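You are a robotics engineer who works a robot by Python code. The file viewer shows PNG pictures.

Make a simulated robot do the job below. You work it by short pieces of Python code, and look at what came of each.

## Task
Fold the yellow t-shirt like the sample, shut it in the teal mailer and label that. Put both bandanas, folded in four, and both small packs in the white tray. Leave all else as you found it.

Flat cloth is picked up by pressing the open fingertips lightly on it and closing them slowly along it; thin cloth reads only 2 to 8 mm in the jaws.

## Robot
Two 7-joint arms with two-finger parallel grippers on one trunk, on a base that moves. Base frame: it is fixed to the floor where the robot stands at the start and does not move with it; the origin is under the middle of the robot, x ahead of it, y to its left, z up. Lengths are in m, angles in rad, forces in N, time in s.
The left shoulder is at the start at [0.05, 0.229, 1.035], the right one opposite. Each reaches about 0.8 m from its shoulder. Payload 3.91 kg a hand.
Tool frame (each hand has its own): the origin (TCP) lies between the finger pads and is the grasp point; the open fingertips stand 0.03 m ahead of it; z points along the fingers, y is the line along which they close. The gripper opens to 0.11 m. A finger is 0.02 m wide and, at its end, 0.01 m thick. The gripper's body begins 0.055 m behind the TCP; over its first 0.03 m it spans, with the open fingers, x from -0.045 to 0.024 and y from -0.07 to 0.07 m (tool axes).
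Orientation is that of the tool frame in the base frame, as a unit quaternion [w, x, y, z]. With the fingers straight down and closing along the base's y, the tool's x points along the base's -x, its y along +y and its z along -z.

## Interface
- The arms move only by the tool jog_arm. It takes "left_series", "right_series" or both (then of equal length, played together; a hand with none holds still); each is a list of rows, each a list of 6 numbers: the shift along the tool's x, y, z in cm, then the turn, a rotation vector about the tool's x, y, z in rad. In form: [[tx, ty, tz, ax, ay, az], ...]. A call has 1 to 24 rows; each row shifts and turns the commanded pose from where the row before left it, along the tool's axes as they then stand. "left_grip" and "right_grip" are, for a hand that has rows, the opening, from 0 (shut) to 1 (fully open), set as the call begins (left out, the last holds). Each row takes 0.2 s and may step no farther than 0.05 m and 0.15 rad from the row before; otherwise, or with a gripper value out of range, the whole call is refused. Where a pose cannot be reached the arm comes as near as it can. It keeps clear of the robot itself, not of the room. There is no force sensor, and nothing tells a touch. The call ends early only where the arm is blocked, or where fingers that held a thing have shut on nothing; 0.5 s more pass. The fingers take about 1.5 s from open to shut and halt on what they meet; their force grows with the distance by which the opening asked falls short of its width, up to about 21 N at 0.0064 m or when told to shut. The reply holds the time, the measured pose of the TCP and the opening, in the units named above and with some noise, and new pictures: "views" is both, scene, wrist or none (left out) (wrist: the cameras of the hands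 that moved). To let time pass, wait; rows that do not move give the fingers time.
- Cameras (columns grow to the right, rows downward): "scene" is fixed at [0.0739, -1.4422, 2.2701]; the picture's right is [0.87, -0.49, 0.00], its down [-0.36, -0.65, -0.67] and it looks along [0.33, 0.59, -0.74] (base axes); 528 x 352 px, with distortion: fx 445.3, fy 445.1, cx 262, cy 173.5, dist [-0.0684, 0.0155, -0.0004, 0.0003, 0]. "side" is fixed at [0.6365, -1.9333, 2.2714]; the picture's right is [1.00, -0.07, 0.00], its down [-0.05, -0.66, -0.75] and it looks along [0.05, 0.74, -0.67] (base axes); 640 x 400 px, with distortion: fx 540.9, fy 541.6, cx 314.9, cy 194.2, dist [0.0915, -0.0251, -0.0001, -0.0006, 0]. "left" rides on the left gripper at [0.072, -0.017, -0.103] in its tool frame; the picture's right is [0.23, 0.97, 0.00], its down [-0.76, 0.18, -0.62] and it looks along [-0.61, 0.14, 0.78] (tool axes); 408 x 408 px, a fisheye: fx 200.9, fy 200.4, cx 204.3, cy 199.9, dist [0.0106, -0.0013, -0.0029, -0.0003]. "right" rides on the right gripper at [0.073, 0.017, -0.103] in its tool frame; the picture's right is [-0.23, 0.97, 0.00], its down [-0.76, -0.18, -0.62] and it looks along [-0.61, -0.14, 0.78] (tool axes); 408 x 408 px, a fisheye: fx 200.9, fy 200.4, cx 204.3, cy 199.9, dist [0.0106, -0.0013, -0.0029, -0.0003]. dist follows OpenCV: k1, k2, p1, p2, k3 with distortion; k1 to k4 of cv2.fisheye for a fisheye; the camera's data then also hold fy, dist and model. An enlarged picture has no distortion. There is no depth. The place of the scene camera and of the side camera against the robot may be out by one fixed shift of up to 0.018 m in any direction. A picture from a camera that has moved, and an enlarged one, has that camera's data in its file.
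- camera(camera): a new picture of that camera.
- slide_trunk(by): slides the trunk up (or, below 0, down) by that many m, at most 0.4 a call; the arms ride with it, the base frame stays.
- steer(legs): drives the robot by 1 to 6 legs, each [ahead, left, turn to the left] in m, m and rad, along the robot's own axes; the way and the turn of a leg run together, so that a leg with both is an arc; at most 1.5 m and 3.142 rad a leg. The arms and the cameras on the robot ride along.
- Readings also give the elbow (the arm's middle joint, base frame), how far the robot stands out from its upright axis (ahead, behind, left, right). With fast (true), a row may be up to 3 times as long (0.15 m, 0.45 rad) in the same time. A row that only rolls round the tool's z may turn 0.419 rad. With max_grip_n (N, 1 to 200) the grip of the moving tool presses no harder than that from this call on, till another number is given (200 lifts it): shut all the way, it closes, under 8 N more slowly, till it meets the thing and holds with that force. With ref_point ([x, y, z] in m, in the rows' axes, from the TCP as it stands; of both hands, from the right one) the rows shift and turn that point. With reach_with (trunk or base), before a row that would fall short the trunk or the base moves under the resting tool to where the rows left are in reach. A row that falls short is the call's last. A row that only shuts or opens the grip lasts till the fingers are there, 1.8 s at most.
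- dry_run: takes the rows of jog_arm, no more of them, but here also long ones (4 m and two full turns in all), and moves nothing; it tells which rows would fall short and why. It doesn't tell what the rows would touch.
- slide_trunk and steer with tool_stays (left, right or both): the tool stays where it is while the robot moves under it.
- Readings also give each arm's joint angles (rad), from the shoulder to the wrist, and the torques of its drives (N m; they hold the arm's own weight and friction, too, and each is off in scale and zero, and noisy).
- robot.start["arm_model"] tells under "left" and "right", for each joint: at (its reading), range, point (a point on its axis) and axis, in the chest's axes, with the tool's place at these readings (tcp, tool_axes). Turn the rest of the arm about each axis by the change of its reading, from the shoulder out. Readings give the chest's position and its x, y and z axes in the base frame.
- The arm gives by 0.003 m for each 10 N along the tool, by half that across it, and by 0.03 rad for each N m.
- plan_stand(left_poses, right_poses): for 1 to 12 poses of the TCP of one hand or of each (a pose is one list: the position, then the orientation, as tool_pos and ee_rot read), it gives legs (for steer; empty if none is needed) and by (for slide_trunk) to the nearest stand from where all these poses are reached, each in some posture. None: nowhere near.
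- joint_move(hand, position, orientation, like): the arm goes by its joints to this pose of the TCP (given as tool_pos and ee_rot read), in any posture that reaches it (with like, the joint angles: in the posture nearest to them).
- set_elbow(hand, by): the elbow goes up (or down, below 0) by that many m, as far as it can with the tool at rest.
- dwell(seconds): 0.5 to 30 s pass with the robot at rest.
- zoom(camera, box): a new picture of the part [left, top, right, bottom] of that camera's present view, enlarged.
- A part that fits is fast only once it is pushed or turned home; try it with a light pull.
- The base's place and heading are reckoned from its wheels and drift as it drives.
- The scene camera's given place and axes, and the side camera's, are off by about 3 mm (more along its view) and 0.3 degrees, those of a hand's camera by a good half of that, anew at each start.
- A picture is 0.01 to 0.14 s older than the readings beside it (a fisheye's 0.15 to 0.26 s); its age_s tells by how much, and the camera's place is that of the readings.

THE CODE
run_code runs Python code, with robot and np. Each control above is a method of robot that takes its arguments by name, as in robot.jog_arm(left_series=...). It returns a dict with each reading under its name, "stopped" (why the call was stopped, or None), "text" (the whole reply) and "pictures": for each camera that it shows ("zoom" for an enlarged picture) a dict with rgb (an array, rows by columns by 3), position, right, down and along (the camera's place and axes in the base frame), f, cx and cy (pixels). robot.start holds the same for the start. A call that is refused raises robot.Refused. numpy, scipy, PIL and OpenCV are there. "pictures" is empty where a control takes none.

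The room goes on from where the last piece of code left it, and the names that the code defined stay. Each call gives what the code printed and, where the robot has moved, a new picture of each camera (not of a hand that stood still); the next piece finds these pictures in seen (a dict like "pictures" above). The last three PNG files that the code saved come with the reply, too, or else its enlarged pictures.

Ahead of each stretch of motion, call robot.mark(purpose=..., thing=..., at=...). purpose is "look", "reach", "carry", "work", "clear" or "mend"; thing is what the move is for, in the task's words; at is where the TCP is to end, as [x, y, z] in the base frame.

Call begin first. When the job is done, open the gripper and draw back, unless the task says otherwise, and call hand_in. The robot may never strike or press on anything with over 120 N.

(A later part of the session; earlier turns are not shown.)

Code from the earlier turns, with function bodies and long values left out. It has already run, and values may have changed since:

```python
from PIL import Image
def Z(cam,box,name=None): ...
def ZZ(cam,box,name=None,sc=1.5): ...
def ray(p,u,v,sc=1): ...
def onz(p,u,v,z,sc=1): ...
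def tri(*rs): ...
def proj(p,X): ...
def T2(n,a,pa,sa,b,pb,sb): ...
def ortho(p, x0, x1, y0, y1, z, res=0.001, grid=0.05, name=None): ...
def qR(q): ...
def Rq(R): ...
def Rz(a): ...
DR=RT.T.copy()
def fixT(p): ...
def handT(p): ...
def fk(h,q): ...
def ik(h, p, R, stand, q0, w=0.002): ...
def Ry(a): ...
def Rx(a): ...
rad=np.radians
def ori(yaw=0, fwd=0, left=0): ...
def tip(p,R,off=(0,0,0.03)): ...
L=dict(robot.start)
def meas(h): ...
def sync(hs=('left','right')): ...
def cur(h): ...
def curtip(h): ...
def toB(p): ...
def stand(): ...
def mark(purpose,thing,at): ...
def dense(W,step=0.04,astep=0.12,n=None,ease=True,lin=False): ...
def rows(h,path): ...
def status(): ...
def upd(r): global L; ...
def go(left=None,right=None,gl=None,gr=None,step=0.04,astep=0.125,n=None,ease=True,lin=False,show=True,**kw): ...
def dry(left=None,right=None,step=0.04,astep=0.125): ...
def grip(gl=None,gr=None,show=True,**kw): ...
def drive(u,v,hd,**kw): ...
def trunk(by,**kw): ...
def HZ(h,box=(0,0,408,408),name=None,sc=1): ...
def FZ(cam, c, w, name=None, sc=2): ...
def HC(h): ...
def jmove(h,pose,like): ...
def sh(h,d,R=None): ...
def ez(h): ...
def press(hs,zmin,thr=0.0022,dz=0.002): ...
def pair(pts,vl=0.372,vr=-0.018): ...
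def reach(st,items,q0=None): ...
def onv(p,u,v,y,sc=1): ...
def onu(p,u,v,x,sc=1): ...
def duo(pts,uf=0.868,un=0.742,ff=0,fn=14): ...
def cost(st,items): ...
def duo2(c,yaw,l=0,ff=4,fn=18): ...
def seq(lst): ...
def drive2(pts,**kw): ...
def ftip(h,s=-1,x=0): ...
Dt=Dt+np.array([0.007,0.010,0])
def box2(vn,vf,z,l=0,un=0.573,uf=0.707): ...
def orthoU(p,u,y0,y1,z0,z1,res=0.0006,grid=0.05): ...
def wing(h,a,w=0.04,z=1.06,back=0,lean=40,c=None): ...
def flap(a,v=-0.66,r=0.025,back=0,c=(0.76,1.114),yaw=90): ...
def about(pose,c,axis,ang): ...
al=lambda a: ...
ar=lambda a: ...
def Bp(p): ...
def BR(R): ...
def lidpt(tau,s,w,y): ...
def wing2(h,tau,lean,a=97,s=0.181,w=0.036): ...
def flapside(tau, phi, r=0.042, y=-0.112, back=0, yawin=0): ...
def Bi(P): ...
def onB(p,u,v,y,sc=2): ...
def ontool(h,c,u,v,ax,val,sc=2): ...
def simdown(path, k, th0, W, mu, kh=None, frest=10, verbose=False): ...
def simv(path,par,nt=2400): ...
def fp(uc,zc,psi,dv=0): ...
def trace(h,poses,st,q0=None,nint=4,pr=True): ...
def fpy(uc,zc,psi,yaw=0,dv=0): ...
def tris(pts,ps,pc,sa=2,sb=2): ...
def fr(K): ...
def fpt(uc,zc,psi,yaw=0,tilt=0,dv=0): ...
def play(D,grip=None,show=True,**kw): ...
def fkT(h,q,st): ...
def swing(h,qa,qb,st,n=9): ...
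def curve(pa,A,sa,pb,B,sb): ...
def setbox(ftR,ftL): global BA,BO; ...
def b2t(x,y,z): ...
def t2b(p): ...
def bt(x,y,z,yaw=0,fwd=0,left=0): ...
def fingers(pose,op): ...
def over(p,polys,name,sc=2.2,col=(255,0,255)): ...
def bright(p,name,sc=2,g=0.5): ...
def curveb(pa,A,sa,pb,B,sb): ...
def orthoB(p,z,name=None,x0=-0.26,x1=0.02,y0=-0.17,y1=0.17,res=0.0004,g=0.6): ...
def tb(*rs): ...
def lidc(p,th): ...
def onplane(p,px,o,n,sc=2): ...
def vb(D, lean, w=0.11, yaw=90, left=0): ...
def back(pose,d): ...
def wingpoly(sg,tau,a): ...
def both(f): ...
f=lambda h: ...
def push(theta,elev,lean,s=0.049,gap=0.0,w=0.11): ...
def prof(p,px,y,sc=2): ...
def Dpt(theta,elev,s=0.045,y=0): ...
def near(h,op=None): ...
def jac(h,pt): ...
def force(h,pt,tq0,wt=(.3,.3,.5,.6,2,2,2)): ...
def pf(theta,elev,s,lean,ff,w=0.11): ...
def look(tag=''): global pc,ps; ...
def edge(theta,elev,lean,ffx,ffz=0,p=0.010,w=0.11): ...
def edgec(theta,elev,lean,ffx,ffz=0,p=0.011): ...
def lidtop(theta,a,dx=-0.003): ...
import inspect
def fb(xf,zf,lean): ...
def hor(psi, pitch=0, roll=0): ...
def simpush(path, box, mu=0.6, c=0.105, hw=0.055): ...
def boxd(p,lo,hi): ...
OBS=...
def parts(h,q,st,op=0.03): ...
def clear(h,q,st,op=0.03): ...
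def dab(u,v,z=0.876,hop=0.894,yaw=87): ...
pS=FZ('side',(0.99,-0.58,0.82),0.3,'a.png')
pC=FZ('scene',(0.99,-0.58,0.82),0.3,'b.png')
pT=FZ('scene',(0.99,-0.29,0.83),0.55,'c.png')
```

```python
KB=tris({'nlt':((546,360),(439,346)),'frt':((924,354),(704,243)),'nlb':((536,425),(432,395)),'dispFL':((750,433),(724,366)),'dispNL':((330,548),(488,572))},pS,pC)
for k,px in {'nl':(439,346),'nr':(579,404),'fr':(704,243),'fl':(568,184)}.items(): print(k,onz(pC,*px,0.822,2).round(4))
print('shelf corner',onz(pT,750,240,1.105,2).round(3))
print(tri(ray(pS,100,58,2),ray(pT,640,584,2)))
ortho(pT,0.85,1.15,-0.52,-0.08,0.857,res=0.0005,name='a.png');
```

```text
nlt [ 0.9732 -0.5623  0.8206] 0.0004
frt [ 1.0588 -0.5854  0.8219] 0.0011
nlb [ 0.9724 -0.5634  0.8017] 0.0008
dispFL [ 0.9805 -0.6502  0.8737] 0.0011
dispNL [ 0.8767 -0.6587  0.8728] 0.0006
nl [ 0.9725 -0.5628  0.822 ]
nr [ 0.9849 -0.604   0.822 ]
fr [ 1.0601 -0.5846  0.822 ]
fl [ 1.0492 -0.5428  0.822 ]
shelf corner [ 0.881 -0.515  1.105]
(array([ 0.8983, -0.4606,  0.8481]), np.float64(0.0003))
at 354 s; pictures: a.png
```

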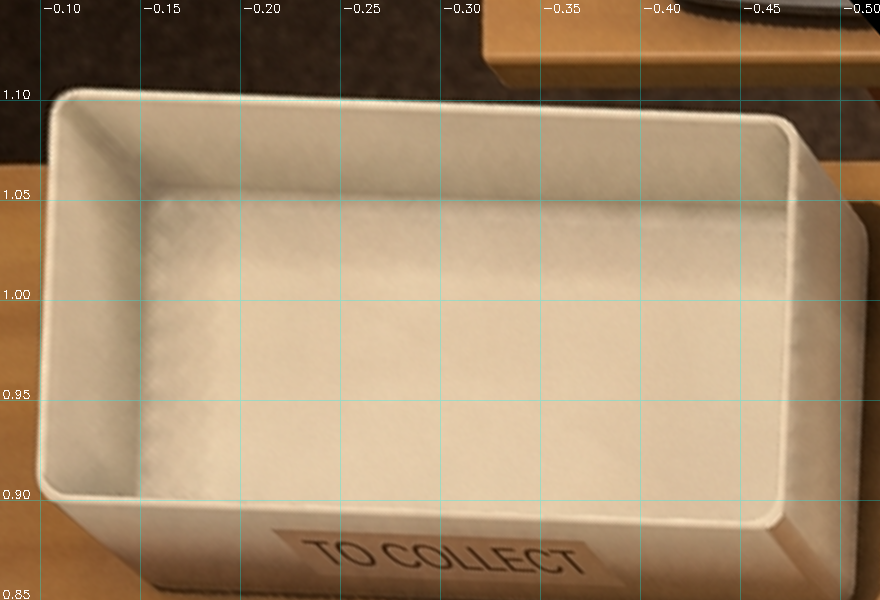

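```python
OBS['shelf']=((0.865,-0.85,1.09),(1.12,-0.525,1.125)); OBS['disp']=((0.878,-0.79,0.8),(0.99,-0.648,0.874)); OBS.pop('blue',None)
OBS['tray']=((0.89,-0.475,0.8),(1.105,-0.10,0.857))
def ln(p,psi,lean,yaw=0): return tip(p,Rz(rad(psi))@ori(yaw,lean))
def chk(h,poses,st,q0,op=0.06):
    q=np.array(q0,float)
    for w in poses:
        q,e,pts=ik(h,*w,st,q); print(' ',(w[0]+0.03*w[1][:,2]).round(3),q.round(2),'%.4f'%e,'elb',pts[3].round(2),clear(h,q,st,op))
    return q
for S1 in ((0.275,-0.29,0.12,1.13),(0.275,-0.29,0.12,1.08)):
    print(S1)
    chk('right',[ln((0.80,-0.57,0.93),14.5,30),ln((0.96,-0.565,0.86),14.5,30),ln((1.0075,-0.557,0.81),14.5,25),ln((0.97,-0.4265,0.89),-2,25),ln((0.97,-0.4265,0.813),-2,25)],S1,[1.5,0.5,-1.7,1.3,1.6,-1.2,-1.6],0.085)
    chk('left',[ln((0.59,0.04,0.92),-76,28),ln((0.592,0.02,0.808),-76,28),ln((0.96,-0.1525,0.89),-2,28),ln((0.96,-0.1525,0.812),-2,28)],S1,[1.5,0.9,-1.8,2.1,1.6,-1.2,0],0.085)
p0=fixT(robot.start['pictures']['side'])
ortho(p0,0.48,0.72,-0.10,0.14,0.82,res=0.0005,name='a.png');
```

```text
(0.275, -0.29, 0.12, 1.13)
  [ 0.8  -0.57  0.93] [ 1.52  1.37 -1.55  2.04  1.26 -1.11  0.62] 0.0001 elb [ 0.47 -0.8   1.13] {}
  [ 0.96  -0.565  0.86 ] [ 1.39  0.9  -1.55  1.27  1.35 -0.92  0.3 ] 0.0000 elb [ 0.58 -0.72  1.09] {'tray': (0.036, 'fing'), 'shelf': (-0.004, 'fore'), 'disp': (0.025, 'fing')}
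  [ 1.008 -0.557  0.81 ] [ 1.33  0.6  -1.5   0.75  1.47 -0.94  0.02] 0.0001 elb [ 0.63 -0.64  1.07] {'tray': (0.027, 'fing'), 'shelf': (0.03, 'fore'), 'disp': (0.009, 'body'), 'table': (0.005, 'fing')}
  [ 0.97  -0.426  0.89 ] [ 1.49  0.52 -1.56  1.15  1.19 -1.21  0.85] 0.0000 elb [ 0.64 -0.61  1.11] {'tray': (0.029, 'fing'), 'shelf': (0.032, 'fore')}
  [ 0.97  -0.426  0.813] [ 1.37  0.48 -1.6   1.07  1.13 -1.08  0.87] 0.0000 elb [ 0.64 -0.6   1.07] {'tray': (0.0, 'fing'), 'table': (0.008, 'fing')}
  [0.59 0.04 0.92] [ 1.62  1.55 -1.67  2.12  1.94 -1.22 -0.95] 0.0000 elb [0.29 0.25 1.13] {}
  [0.592 0.02  0.808] [ 1.4   1.43 -1.84  2.07  1.76 -0.88 -0.98] 0.0000 elb [0.32 0.25 1.11] {'table': (0.002, 'fing')}
  [ 0.96  -0.152  0.89 ] [ 1.6   0.14 -1.83  0.88  1.45 -0.99  0.69] 0.0001 elb [0.6  0.   1.13] {'tray': (0.028, 'fing')}
  [ 0.96  -0.152  0.812] [ 1.46  0.08 -1.87  0.77  1.41 -0.87  0.68] 0.0000 elb [ 0.6  -0.01  1.09] {'tray': (0.0, 'fing'), 'table': (0.006, 'fing')}
(0.275, -0.29, 0.12, 1.08)
  [ 0.8  -0.57  0.93] [ 1.63  1.36 -1.51  2.04  1.36 -1.23  0.58] 0.0001 elb [ 0.47 -0.8   1.09] {}
  [ 0.96  -0.565  0.86 ] [ 1.49  0.92 -1.54  1.31  1.38 -1.02  0.3 ] 0.0000 elb [ 0.58 -0.72  1.06] {'tray': (0.036, 'fing'), 'shelf': (-0.004, 'fore'), 'disp': (0.025, 'fing')}
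  [ 1.008 -0.557  0.81 ] [ 1.42  0.65 -1.51  0.83  1.48 -1.03  0.06] 0.0000 elb [ 0.63 -0.65  1.04] {'tray': (0.027, 'fing'), 'shelf': (0.035, 'fore'), 'disp': (0.009, 'body'), 'table': (0.005, 'fing')}
  [ 0.97  -0.426  0.89 ] [ 1.59  0.52 -1.57  1.16  1.26 -1.28  0.83] 0.0000 elb [ 0.65 -0.61  1.08] {'tray': (0.029, 'fing'), 'shelf': (0.031, 'fore')}
  [ 0.97  -0.426  0.813] [ 1.46  0.51 -1.61  1.13  1.19 -1.15  0.87] 0.0000 elb [ 0.64 -0.61  1.05] {'tray': (0.0, 'fing'), 'table': (0.008, 'fing')}
  [0.59 0.04 0.92] [ 1.7   1.54 -1.59  2.12  2.01 -1.35 -0.89] 0.0000 elb [0.29 0.25 1.08] {}
  [0.592 0.02  0.808] [ 1.49  1.48 -1.77  2.13  1.82 -1.02 -0.94] 0.0000 elb [0.31 0.25 1.07] {'table': (0.002, 'fing')}
  [ 0.96  -0.152  0.89 ] [ 1.68  0.15 -1.8   0.9   1.5  -1.07  0.66] 0.0001 elb [0.6  0.01 1.11] {'tray': (0.028, 'fing')}
  [ 0.96  -0.152  0.812] [ 1.55  0.12 -1.85  0.85  1.44 -0.95  0.69] 0.0000 elb [ 0.6  -0.    1.07] {'tray': (0.0, 'fing'), 'table': (0.006, 'fing')}
at 354 s; pictures: a.png
```

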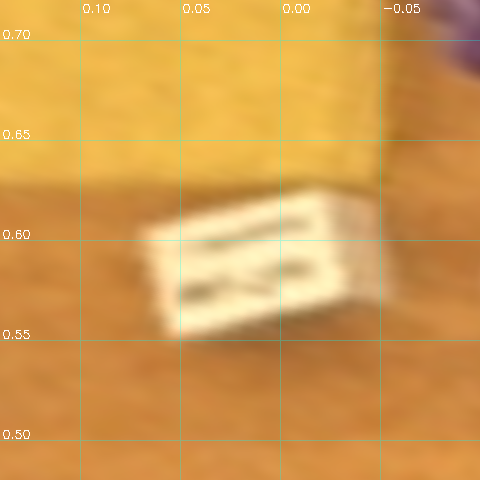

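```python
def pre(pose,S):
    s=stand(); R=Rz(s[2]-S[2]); return (R@(pose[0]-np.array([S[0],S[1],S[3]]))+np.array([s[0],s[1],s[3]]),R@pose[1])
S1=(0.275,-0.29,0.12,stand()[3])
PRr=pre(ln((0.78,-0.56,0.955),14.5,33),S1); PRl=pre(ln((0.585,0.05,0.93),-77,28),S1)
st=np.array(stand())
WR=[tip((0.563,-0.55,0.91),ori(87)),ln((0.56,-0.70,0.96),-5,12,55),PRr]
trace('right',WR,st)
ql,e,_=ik('left',*PRl,st,np.array([1.62,1.55,-1.67,2.12,1.94,-1.22,-0.95])); q0=np.array(L['left_joint angles'])
for t in np.linspace(0,1,9):
    q=q0*(1-t)+ql*t; p_,R,pts=fkT('left',q,st); print((p_+0.03*R[:,2]).round(3),R[:,2].round(2),clear('left',q,st))
r=dry(right=WR)
```

```text
[ 0.563 -0.55   0.91 ] [ 1.71  0.1  -1.71  1.73  1.69 -1.43 -0.3 ] 0.0000 elb [ 0.44 -0.82  1.17]
    [ 0.56 -0.7   0.96] [ 1.83  0.6  -1.71  2.03  1.58 -1.4   0.17] 0.0000 elb [ 0.34 -0.94  1.2 ]
    [ 0.513 -0.945  0.955] [ 1.76  1.42 -1.74  2.16  1.25 -1.11  0.69] 0.0000 elb [ 0.11 -1.    1.14]
[ 0.55  -0.464  0.938] [ 0.05 -0.96 -0.27] {'box': (0.034, 'fing')}
[ 0.615 -0.449  0.932] [ 0.26 -0.9  -0.34] {'box': (0.03, 'fing')}
[ 0.667 -0.424  0.922] [ 0.41 -0.8  -0.44] {'box': (0.038, 'fing')}
[ 0.701 -0.394  0.911] [ 0.48 -0.68 -0.55] {}
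[ 0.717 -0.365  0.899] [ 0.48 -0.56 -0.67] {}
[ 0.715 -0.342  0.892] [ 0.4  -0.48 -0.78] {}
[ 0.699 -0.326  0.893] [ 0.26 -0.43 -0.86] {}
[ 0.671 -0.319  0.905] [ 0.08 -0.43 -0.9 ] {}
[ 0.637 -0.317  0.93 ] [-0.13 -0.45 -0.88] {}
rows 17 every row is in reach
at 354 s; pictures: scene, side
```

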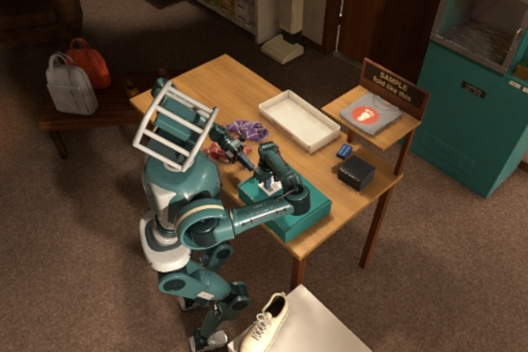

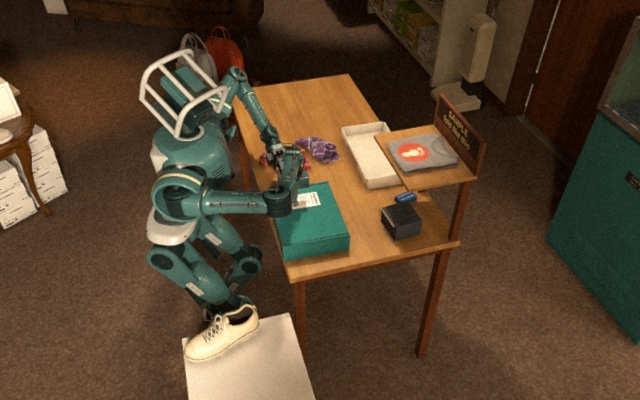

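```python
mark('reach','small packs',(0.78,-0.56,0.98))
go(right=WR,gr=0.09,show=False)
ps=FZ('side',(0.60,-0.60,0.87),0.45,'a.png')
jmove('left',PRl,ql); status()
PL_r0=HC('left')
drive(*S1[:3])
PL_w=HZ('left',name='b.png',sc=2); PR_b=HZ('right',name='c.png',sc=2)
```

```text
L tip [ 0.637  -0.3173  0.9298] err mm [0. 0. 0.] ang 0.000 open 0.0158 q [ 1.74  1.58 -1.76  2.11  1.97 -1.27 -1.  ] tq [6.56, -1.57, 9.09, 0.82, 0.32, 0.1, 0.02]
R tip [ 0.5124 -0.9453  0.9545] err mm [-0.9  0.1 -0.5] ang 0.005 open 0.0902 q [ 1.73  1.42 -1.71  2.17  1.24 -1.12  0.7 ] tq [7.38, -2.27, 4.86, 0.83, -0.28, 0.39, 0.04]
stand [ 0.2017 -0.4648 -0.3845  1.1289] clock 360.6
L tip [0.5832 0.0516 0.9298] err mm [0. 0. 0.] ang 0.000 open 0.0158 q [ 1.74  1.58 -1.76  2.11  1.96 -1.27 -1.  ] tq [6.04, -2.62, 9.01, 0.94, 0.22, 0.09, 0.12]
R tip [ 0.7798 -0.5583  0.9544] err mm [0. 0. 0.] ang 0.000 open 0.0902 q [ 1.73  1.42 -1.71  2.17  1.24 -1.12  0.7 ] tq [7.15, -1.94, 4.96, 0.88, -0.2, 0.5, 0.0]
stand [ 0.277  -0.2901  0.1225  1.1288] clock 362.9
at 363 s; pictures: scene, right, left, side, a.png, b.png, c.png
```

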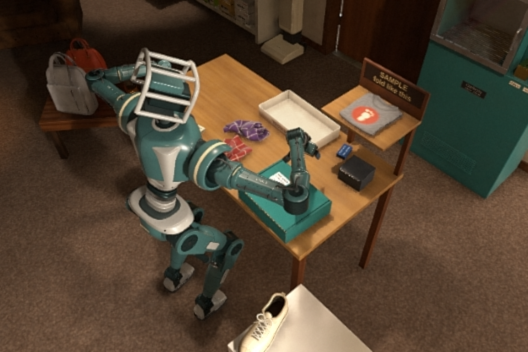

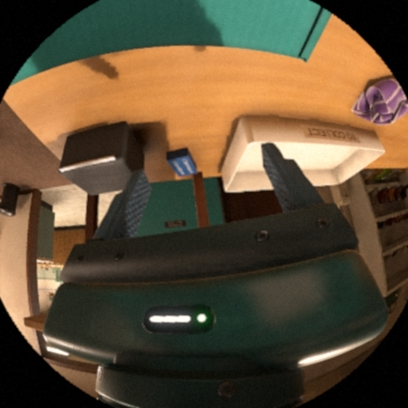

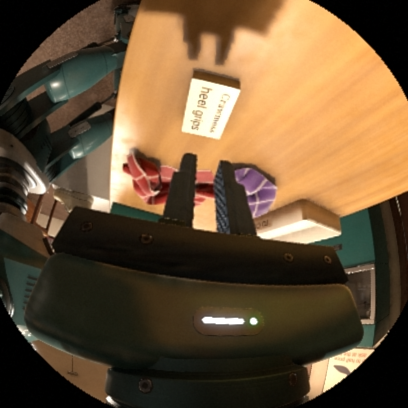

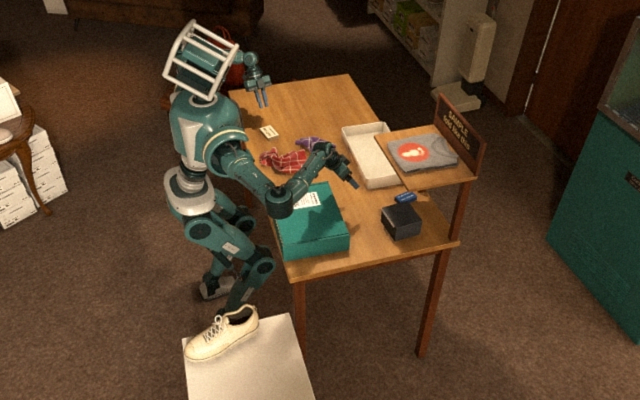

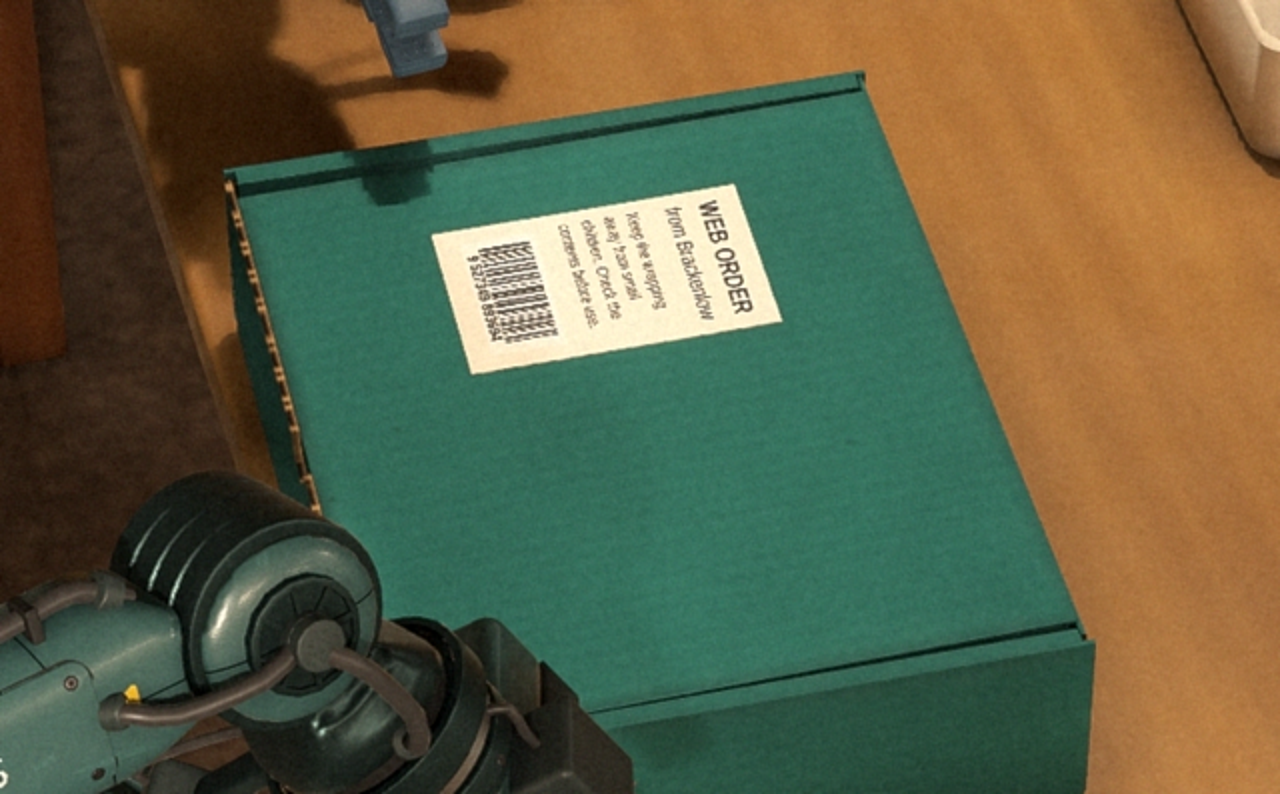

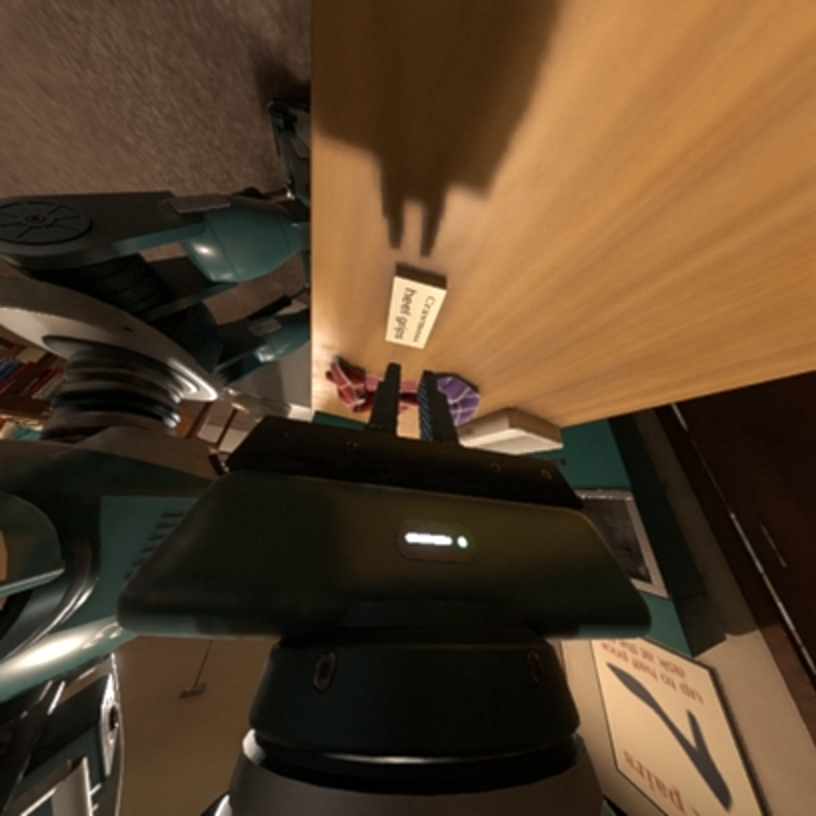

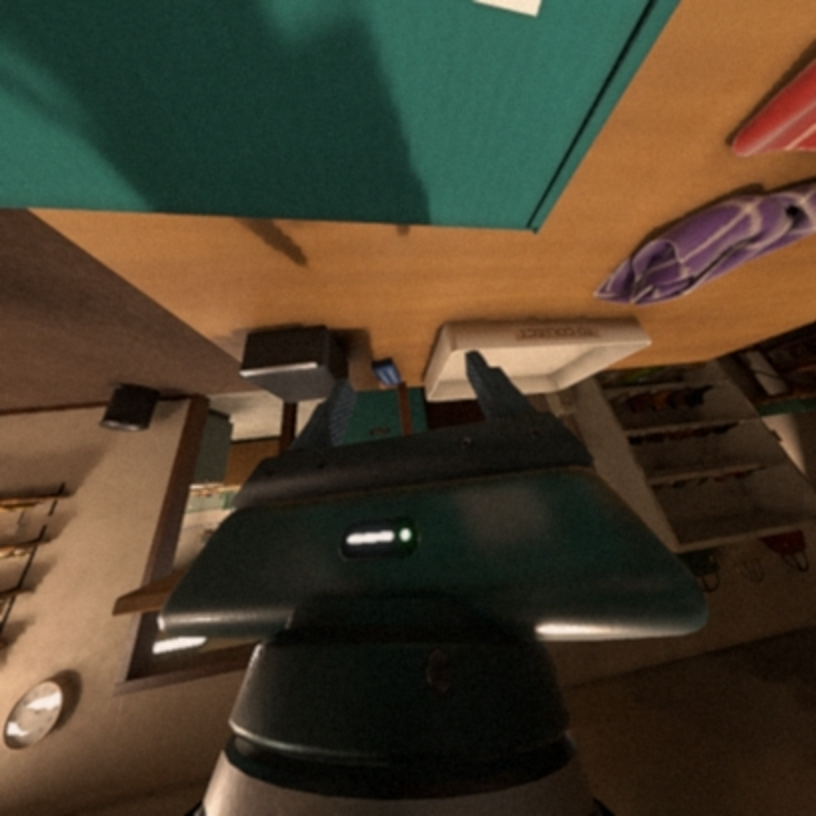

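```python
PL_w=HZ('left',(160,50,260,150)); PR_b=HZ('right',(140,110,240,210)); pS=FZ('side',(0.59,0.02,0.82),0.25)
a=ortho(PL_w,0.52,0.66,-0.06,0.10,0.821,res=0.0003,grid=0.02); b=ortho(pS,0.52,0.66,-0.06,0.10,0.821,res=0.0003,grid=0.02)
Image.fromarray(np.hstack([a,b])).save('a.png')
a=ortho(PR_b,0.94,1.10,-0.66,-0.50,0.822,res=0.0003,grid=0.02); b=ortho(pC,0.94,1.10,-0.66,-0.50,0.822,res=0.0003,grid=0.02)
Image.fromarray(np.hstack([a,b])).save('b.png')
pq=HZ('right',(240,0,360,120),name='c.png',sc=2)
print(DR,Dt)
```

```text
[[ 0.9779  0.2089  0.    ]
 [-0.2089  0.9779  0.    ]
 [ 0.      0.      1.    ]] [0.002 0.011 0.   ]
at 363 s; pictures: a.png, b.png, c.png
```

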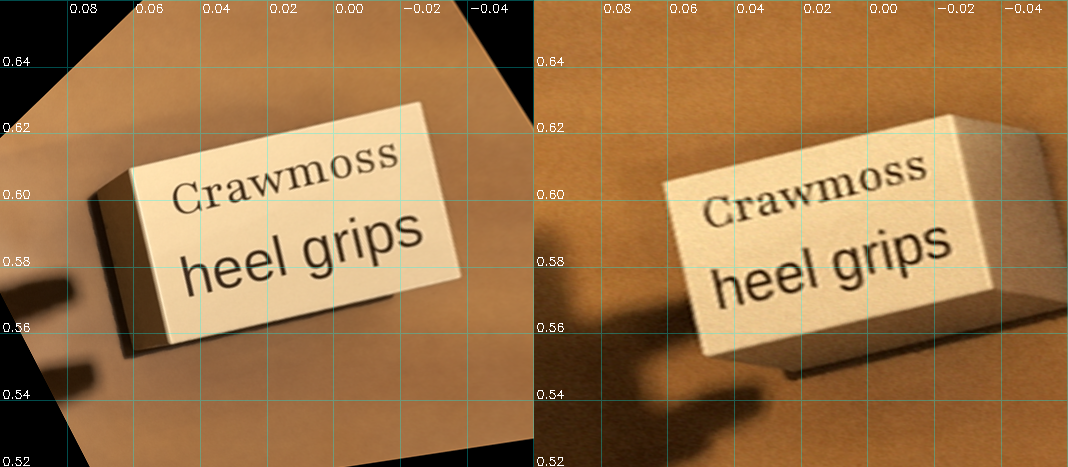

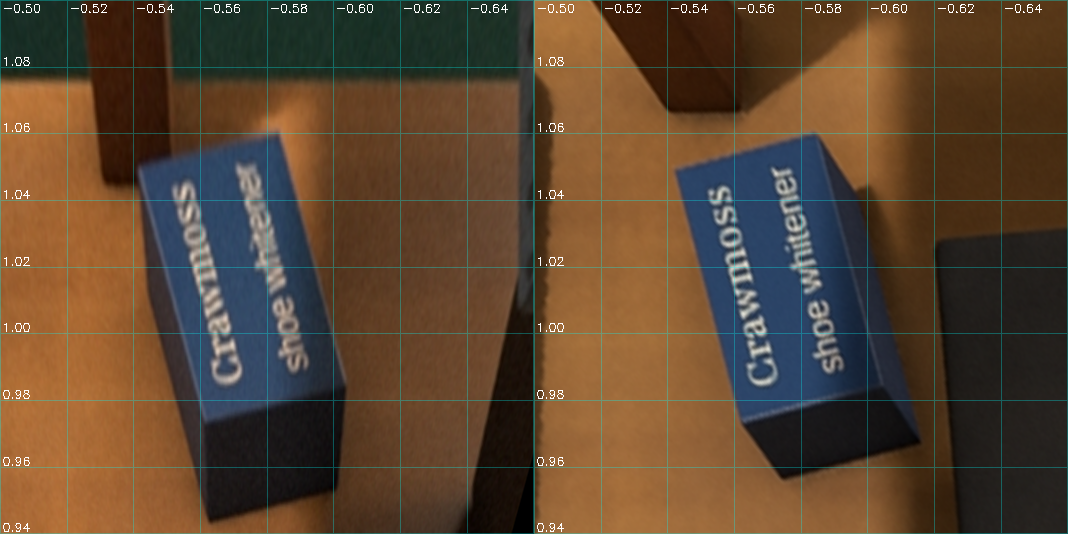

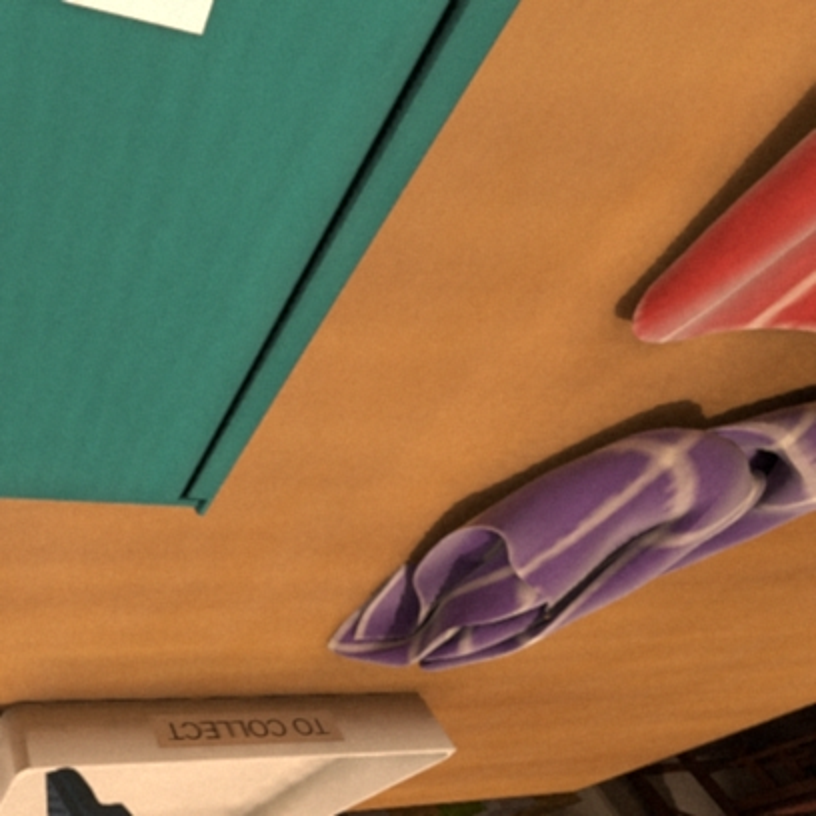

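```python
WR=[ln((0.85,-0.556,0.895),14.5,37),ln((0.92,-0.556,0.85),14.5,37),ln((0.985,-0.560,0.828),14.5,30),ln((1.0105,-0.5556,0.810),14.5,25)]
WL=[ln((0.586,0.043,0.905),-77,28),ln((0.589,0.03,0.87),-77,28),ln((0.592,0.017,0.835),-77,28),ln((0.594,0.008,0.807),-77,28)]
chk('right',WR,stand(),L['right_joint angles'],0.096)
r=dry(left=WL,right=WR)
if 'short' not in r['text']:
    mark('reach','small packs',WR[-1][0])
    go(left=WL,right=WR,gl=0.08,gr=0.096,step=0.025)
    pS=FZ('side',(0.97,-0.58,0.85),0.35,'a.png'); p=HZ('right',(80,60,340,320),name='b.png',sc=1.5); p=HZ('left',(80,60,340,320),name='c.png',sc=1.5)
```

```text
[ 0.85  -0.556  0.895] [ 1.58  1.27 -1.77  1.93  1.08 -0.86  0.73] 0.0000 elb [ 0.5  -0.79  1.13] {'disp': (0.041, 'fing')}
  [ 0.92  -0.556  0.85 ] [ 1.49  1.06 -1.79  1.59  1.15 -0.72  0.62] 0.0000 elb [ 0.55 -0.75  1.11] {'box': (0.038, 'cam'), 'tray': (0.021, 'fing'), 'disp': (0.027, 'fing'), 'table': (0.043, 'fing')}
  [ 0.985 -0.56   0.828] [ 1.42  0.8  -1.69  1.1   1.46 -0.81  0.24] 0.0000 elb [ 0.61 -0.69  1.09] {'tray': (0.025, 'fing'), 'shelf': (0.026, 'fore'), 'disp': (0.016, 'body'), 'table': (0.022, 'fing')}
  [ 1.01  -0.556  0.81 ] [ 1.38  0.6  -1.64  0.75  1.58 -0.9   0.02] 0.0000 elb [ 0.63 -0.64  1.08] {'tray': (0.02, 'fing'), 'shelf': (0.026, 'fore'), 'disp': (0.011, 'body'), 'table': (0.005, 'fing')}
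rows 8 every row is in reach
L tip [0.5941 0.0083 0.8065] err mm [ 0.2  0.3 -0.5] ang 0.002 open 0.0797 q [ 1.47  1.39 -1.91  2.07  1.76 -0.87 -0.96] tq [8.26, 2.28, 8.31, 2.26, 0.22, 0.07, 0.09]
R tip [ 1.0104 -0.5542  0.8101] err mm [-0.1  1.3  0.1] ang 0.003 open 0.0961 q [ 1.41  0.59 -1.7   0.73  1.64 -0.89  0.01] tq [15.3, -0.39, 3.22, 0.34, 0.11, 0.29, 0.02]
stand [ 0.277  -0.2898  0.1225  1.1274] clock 366.1
at 366 s; pictures: scene, right, left, side, a.png, b.png, c.png
```

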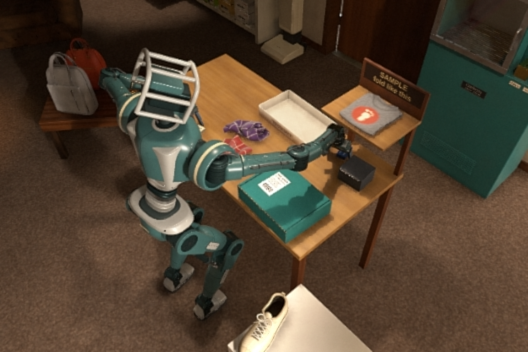

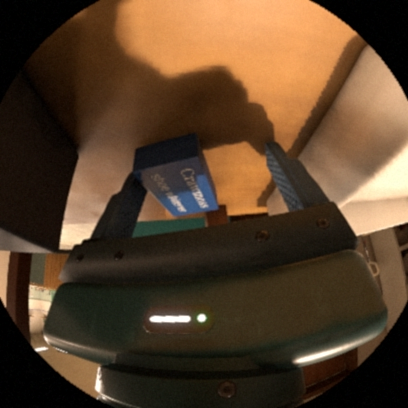

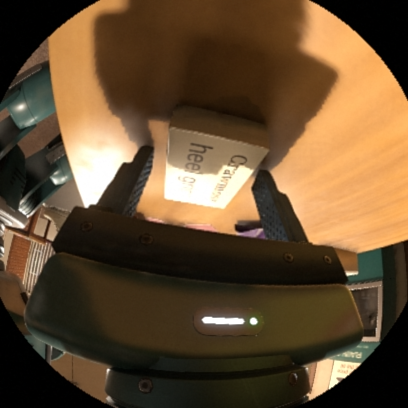

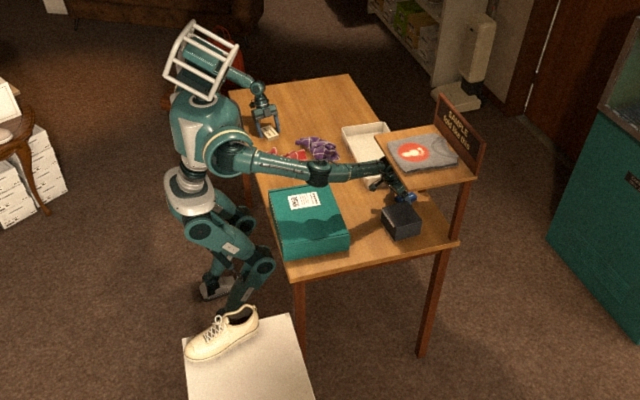

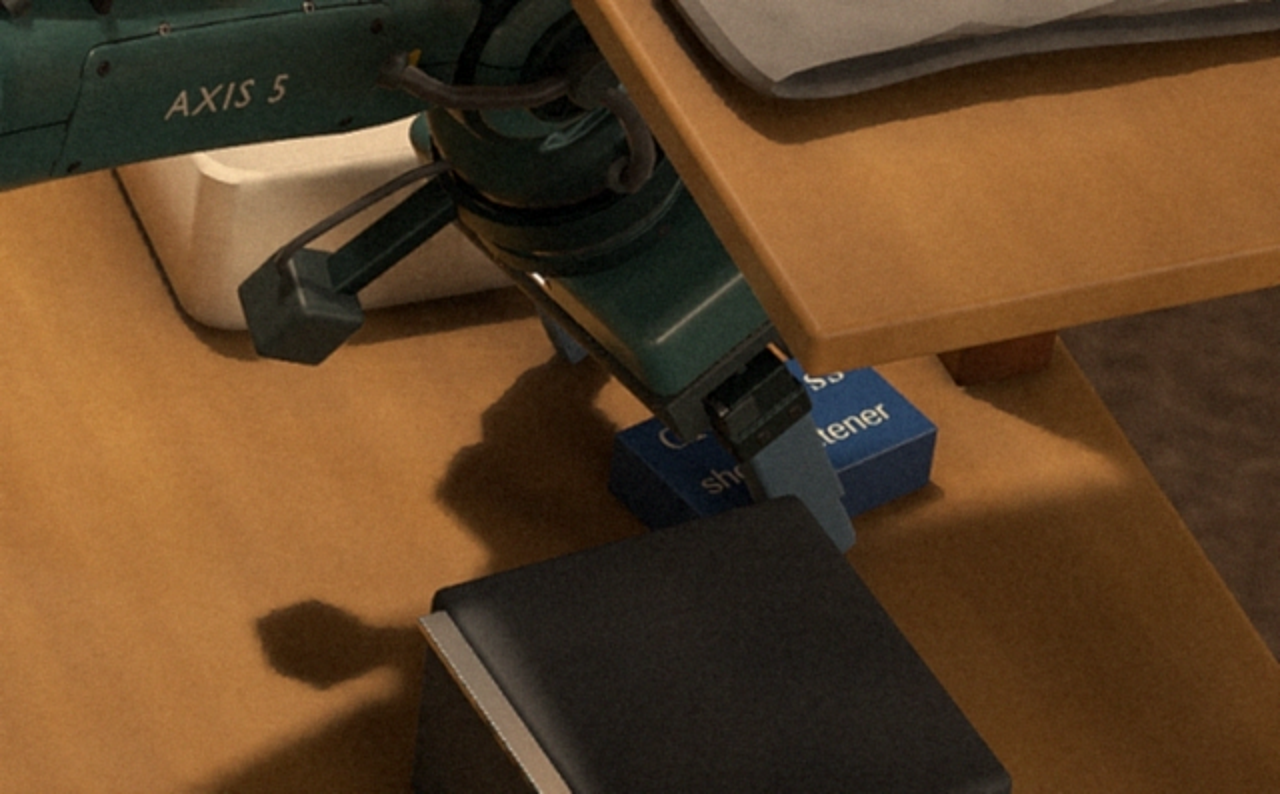

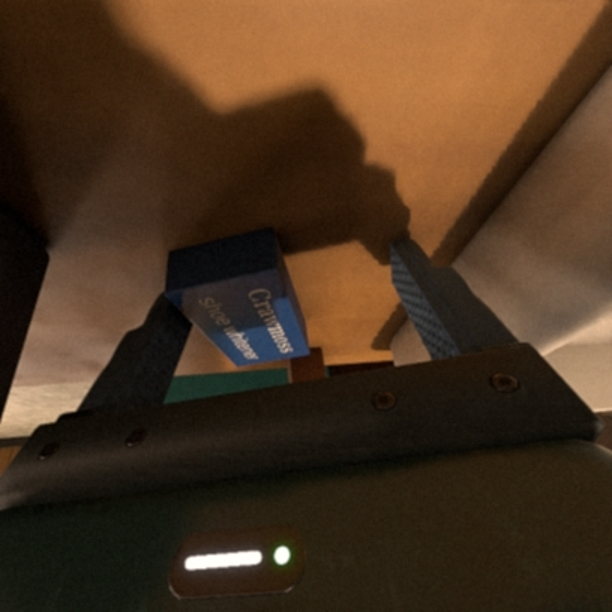

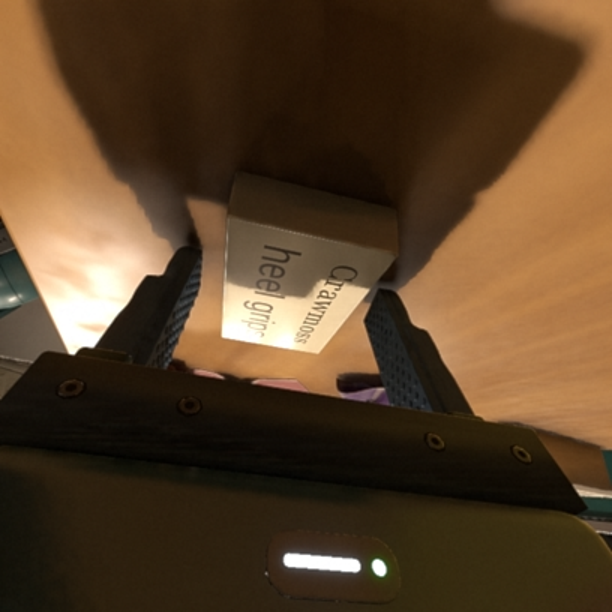

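```python
grip(0,0,max_grip_n=5)
print(L['left_opening'],L['right_opening'])
WR=[ln((0.997,-0.554,0.825),14.5,28),ln((0.95,-0.548,0.86),12,37),ln((0.925,-0.51,0.897),6,38)]
WL=[ln((0.597,0.008,0.85),-74,28),ln((0.68,-0.02,0.915),-48,28),ln((0.82,-0.11,0.92),-14,28)]
chk('right',WR,stand(),L['right_joint angles'],0.043)
r=dry(left=WL,right=WR)
if 'short' not in r['text'] and L['left_opening']>0.04 and L['right_opening']>0.03:
    mark('carry','small packs',(0.98,-0.4265,0.84))
    go(left=WL,right=WR,step=0.03)
    PL_p0=HZ('left',(100,0,320,220),name='a.png',sc=2); PR_p0=HZ('right',(100,0,408,308),name='b.png',sc=2)
```

```text
L tip [0.5942 0.0084 0.8065] err mm [ 0.2  0.4 -0.5] ang 0.003 open 0.0542 q [ 1.47  1.4  -1.91  2.08  1.76 -0.87 -0.96] tq [7.45, 1.45, 8.04, 1.83, 0.23, 0.21, 0.01]
R tip [ 1.0103 -0.5543  0.8099] err mm [-0.1  1.3 -0.1] ang 0.002 open 0.0446 q [ 1.41  0.59 -1.7   0.73  1.64 -0.89  0.01] tq [15.83, 0.14, 2.98, 0.47, 0.02, 0.38, 0.05]
stand [ 0.277  -0.2898  0.1225  1.1274] clock 370.0
0.0542 0.0446
  [ 0.997 -0.554  0.825] [ 1.45  0.72 -1.73  0.98  1.55 -0.83  0.17] 0.0000 elb [ 0.62 -0.67  1.09] {'tray': (0.041, 'body'), 'shelf': (0.02, 'fore'), 'disp': (0.018, 'body'), 'table': (0.019, 'fing')}
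  [ 0.95  -0.548  0.86 ] [ 1.47  0.97 -1.71  1.47  1.18 -0.77  0.61] 0.0000 elb [ 0.57 -0.73  1.11] {'tray': (0.04, 'fing'), 'shelf': (0.025, 'fore'), 'disp': (0.043, 'body')}
  [ 0.925 -0.51   0.897] [ 1.53  0.97 -1.69  1.67  1.01 -0.96  0.93] 0.0000 elb [ 0.58 -0.73  1.12] {'tray': (0.034, 'fing'), 'shelf': (0.032, 'neck')}
rows 11 every row is in reach
L tip [ 0.8202 -0.1099  0.9205] err mm [0.2 0.  0.5] ang 0.006 open 0.0542 q [ 1.71  0.65 -1.8   1.74  1.3  -1.06  0.83] tq [15.84, 0.58, 9.39, -0.14, -0.35, 0.38, 0.02]
R tip [ 0.925  -0.5088  0.8972] err mm [0.1 1.1 0.3] ang 0.008 open 0.0446 q [ 1.61  0.95 -1.81  1.66  1.05 -0.91  0.94] tq [12.97, -1.39, 5.68, 0.51, -0.3, 0.44, 0.0]
stand [ 0.277  -0.2898  0.1225  1.1279] clock 372.9
at 373 s; pictures: scene, right, left, side, a.png, b.png
```

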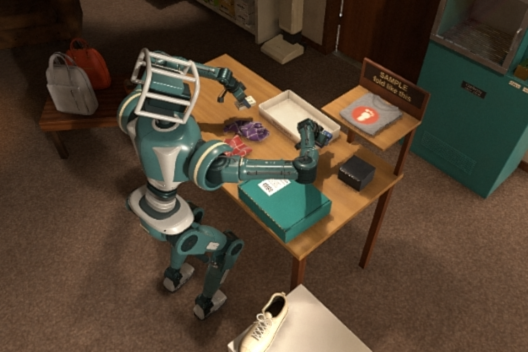

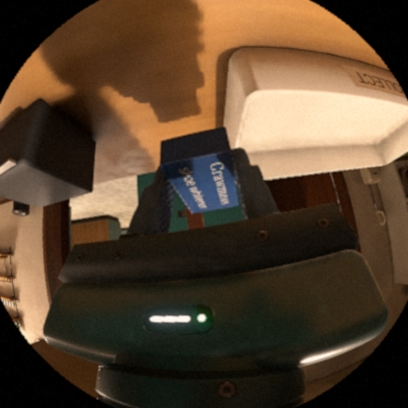

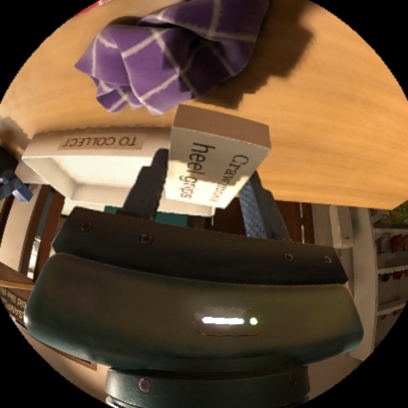

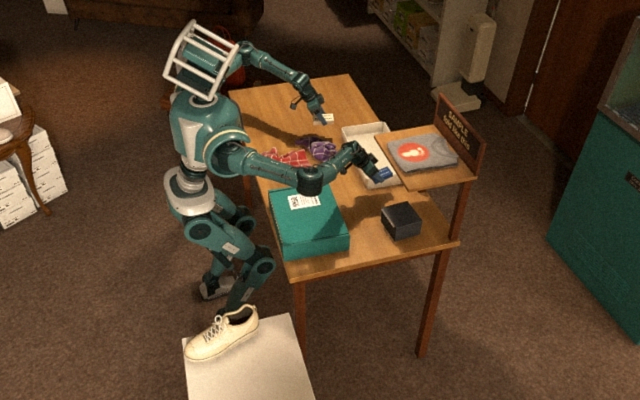

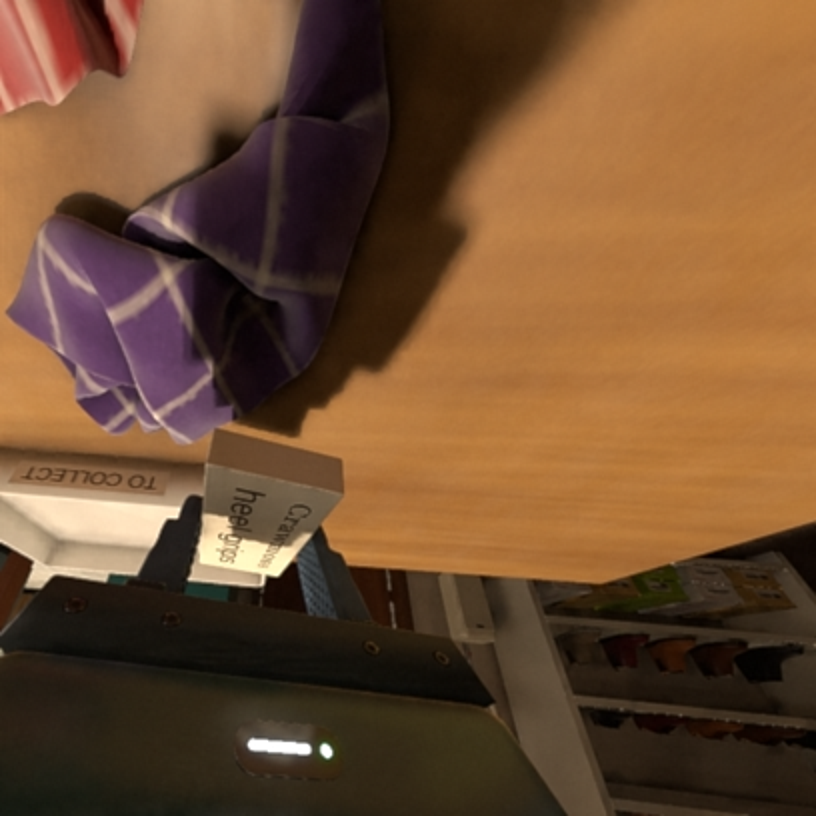

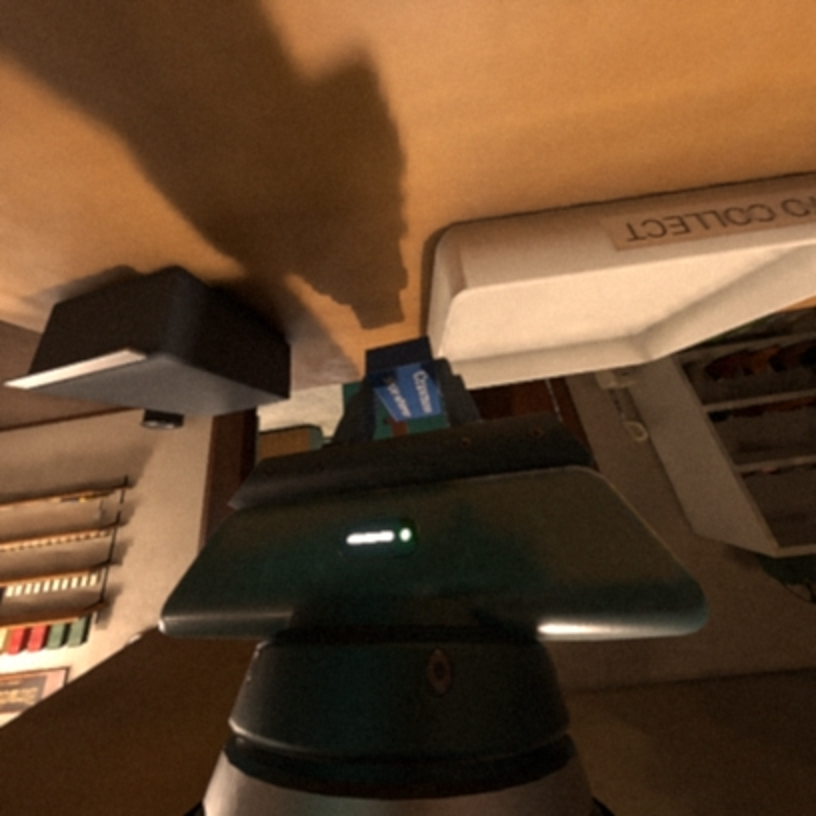

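```python
WR=[ln((0.945,-0.45,0.90),0,31),ln((0.972,-0.423,0.87),-2,25),ln((0.978,-0.4225,0.835),-2,25),ln((0.978,-0.4225,0.814),-2,25)]
WL=[ln((0.925,-0.148,0.905),-4,28),ln((0.963,-0.156,0.87),-2,28),ln((0.968,-0.156,0.833),-2,28),ln((0.968,-0.156,0.811),-2,28)]
r=dry(left=WL,right=WR)
if 'short' not in r['text']:
    go(left=WL,right=WR,step=0.022)
    pT=FZ('scene',(0.99,-0.29,0.83),0.55,'a.png')
```

```text
rows 7 every row is in reach
L tip [ 0.967  -0.1555  0.8109] err mm [-1.   0.7 -0.1] ang 0.004 open 0.0542 q [ 1.41  0.05 -1.76  0.68  1.35 -0.9   0.61] tq [20.97, 0.39, 6.12, 0.17, -0.24, 0.47, 0.09]
R tip [ 0.9782 -0.421   0.8143] err mm [0.1 1.4 0.2] ang 0.006 open 0.0446 q [ 1.46  0.44 -1.79  1.02  1.28 -0.98  0.88] tq [14.77, -1.25, 3.57, 0.62, -0.08, 0.21, 0.01]
stand [ 0.277  -0.2898  0.1225  1.1305] clock 375.7
at 376 s; pictures: scene, right, left, side, a.png
```

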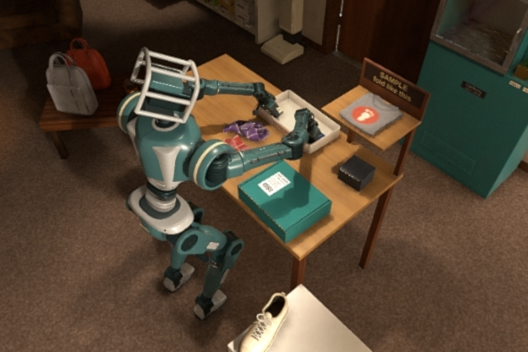

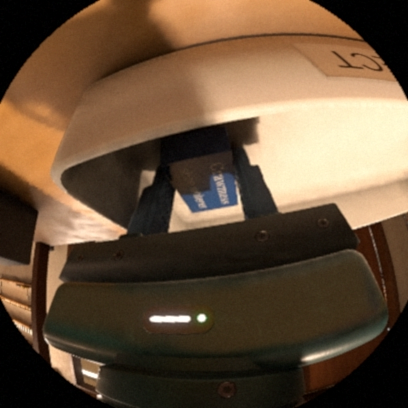

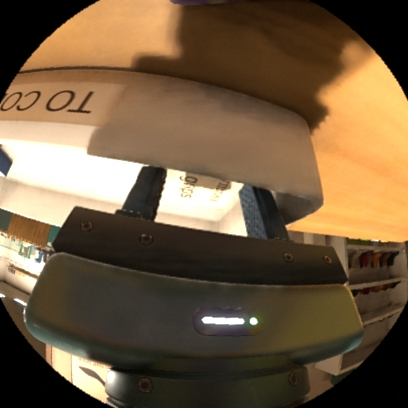

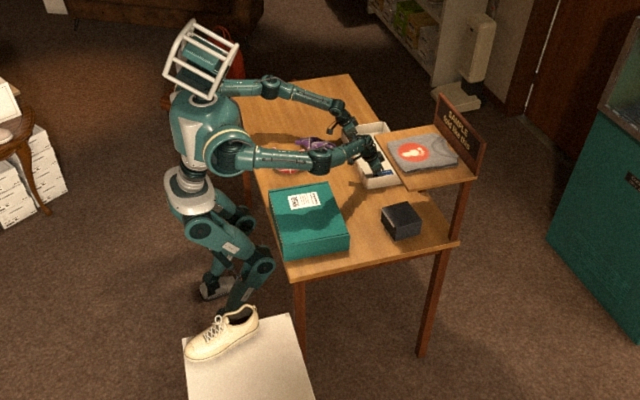

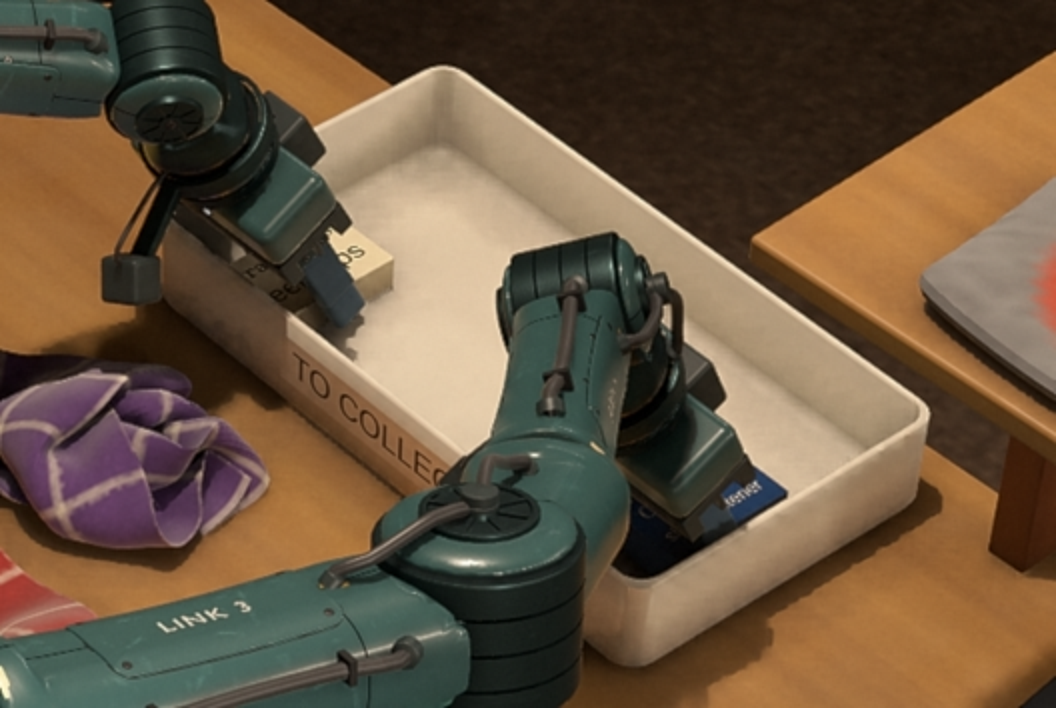

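```python
mark('clear','small packs',(0.93,-0.42,0.93))
grip(0.064,0.054,max_grip_n=200,show=False)
WR=[ln((0.974,-0.422,0.84),-2,25),ln((0.95,-0.415,0.89),-2,25),ln((0.85,-0.37,0.925),-2,12,40),tip((0.75,-0.32,0.925),ori(80))]
WL=[ln((0.964,-0.156,0.84),-2,28),ln((0.94,-0.15,0.89),-2,28),ln((0.81,-0.10,0.925),-2,12,-40),tip((0.67,-0.08,0.925),ori(-80))]
r=dry(left=WL,right=WR)
if 'short' not in r['text']:
    go(left=WL[:2],right=WR[:2],step=0.03,show=False)
    mark('reach','bandanas',WR[-1][0])
    go(left=WL[2:],right=WR[2:],gl=0.06,gr=0.06)
    PR1=HZ('right',(90,0,350,230),name='a.png',sc=2.4); PL1=HZ('left',(60,0,320,230),name='b.png',sc=2.4); pS=FZ('side',(0.70,-0.19,0.82),0.45,'c.png')
```

```text
rows 16 every row is in reach
L tip [ 0.6694 -0.0799  0.9253] err mm [-0.6  0.1  0.3] ang 0.003 open 0.0605 q [ 1.77  0.76 -1.77  1.96  1.68 -1.46 -0.34] tq [12.95, -1.47, 9.31, -0.55, 0.13, -0.27, 0.01]
R tip [ 0.7497 -0.3196  0.9253] err mm [-0.2  0.3  0.3] ang 0.007 open 0.0595 q [ 1.69  0.48 -1.69  1.66  1.68 -1.5  -0.11] tq [13.13, -0.94, 5.19, 0.72, 0.09, -0.04, 0.08]
stand [ 0.277  -0.2898  0.1225  1.1334] clock 382.1
at 382 s; pictures: scene, right, left, side, a.png, b.png, c.png
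```

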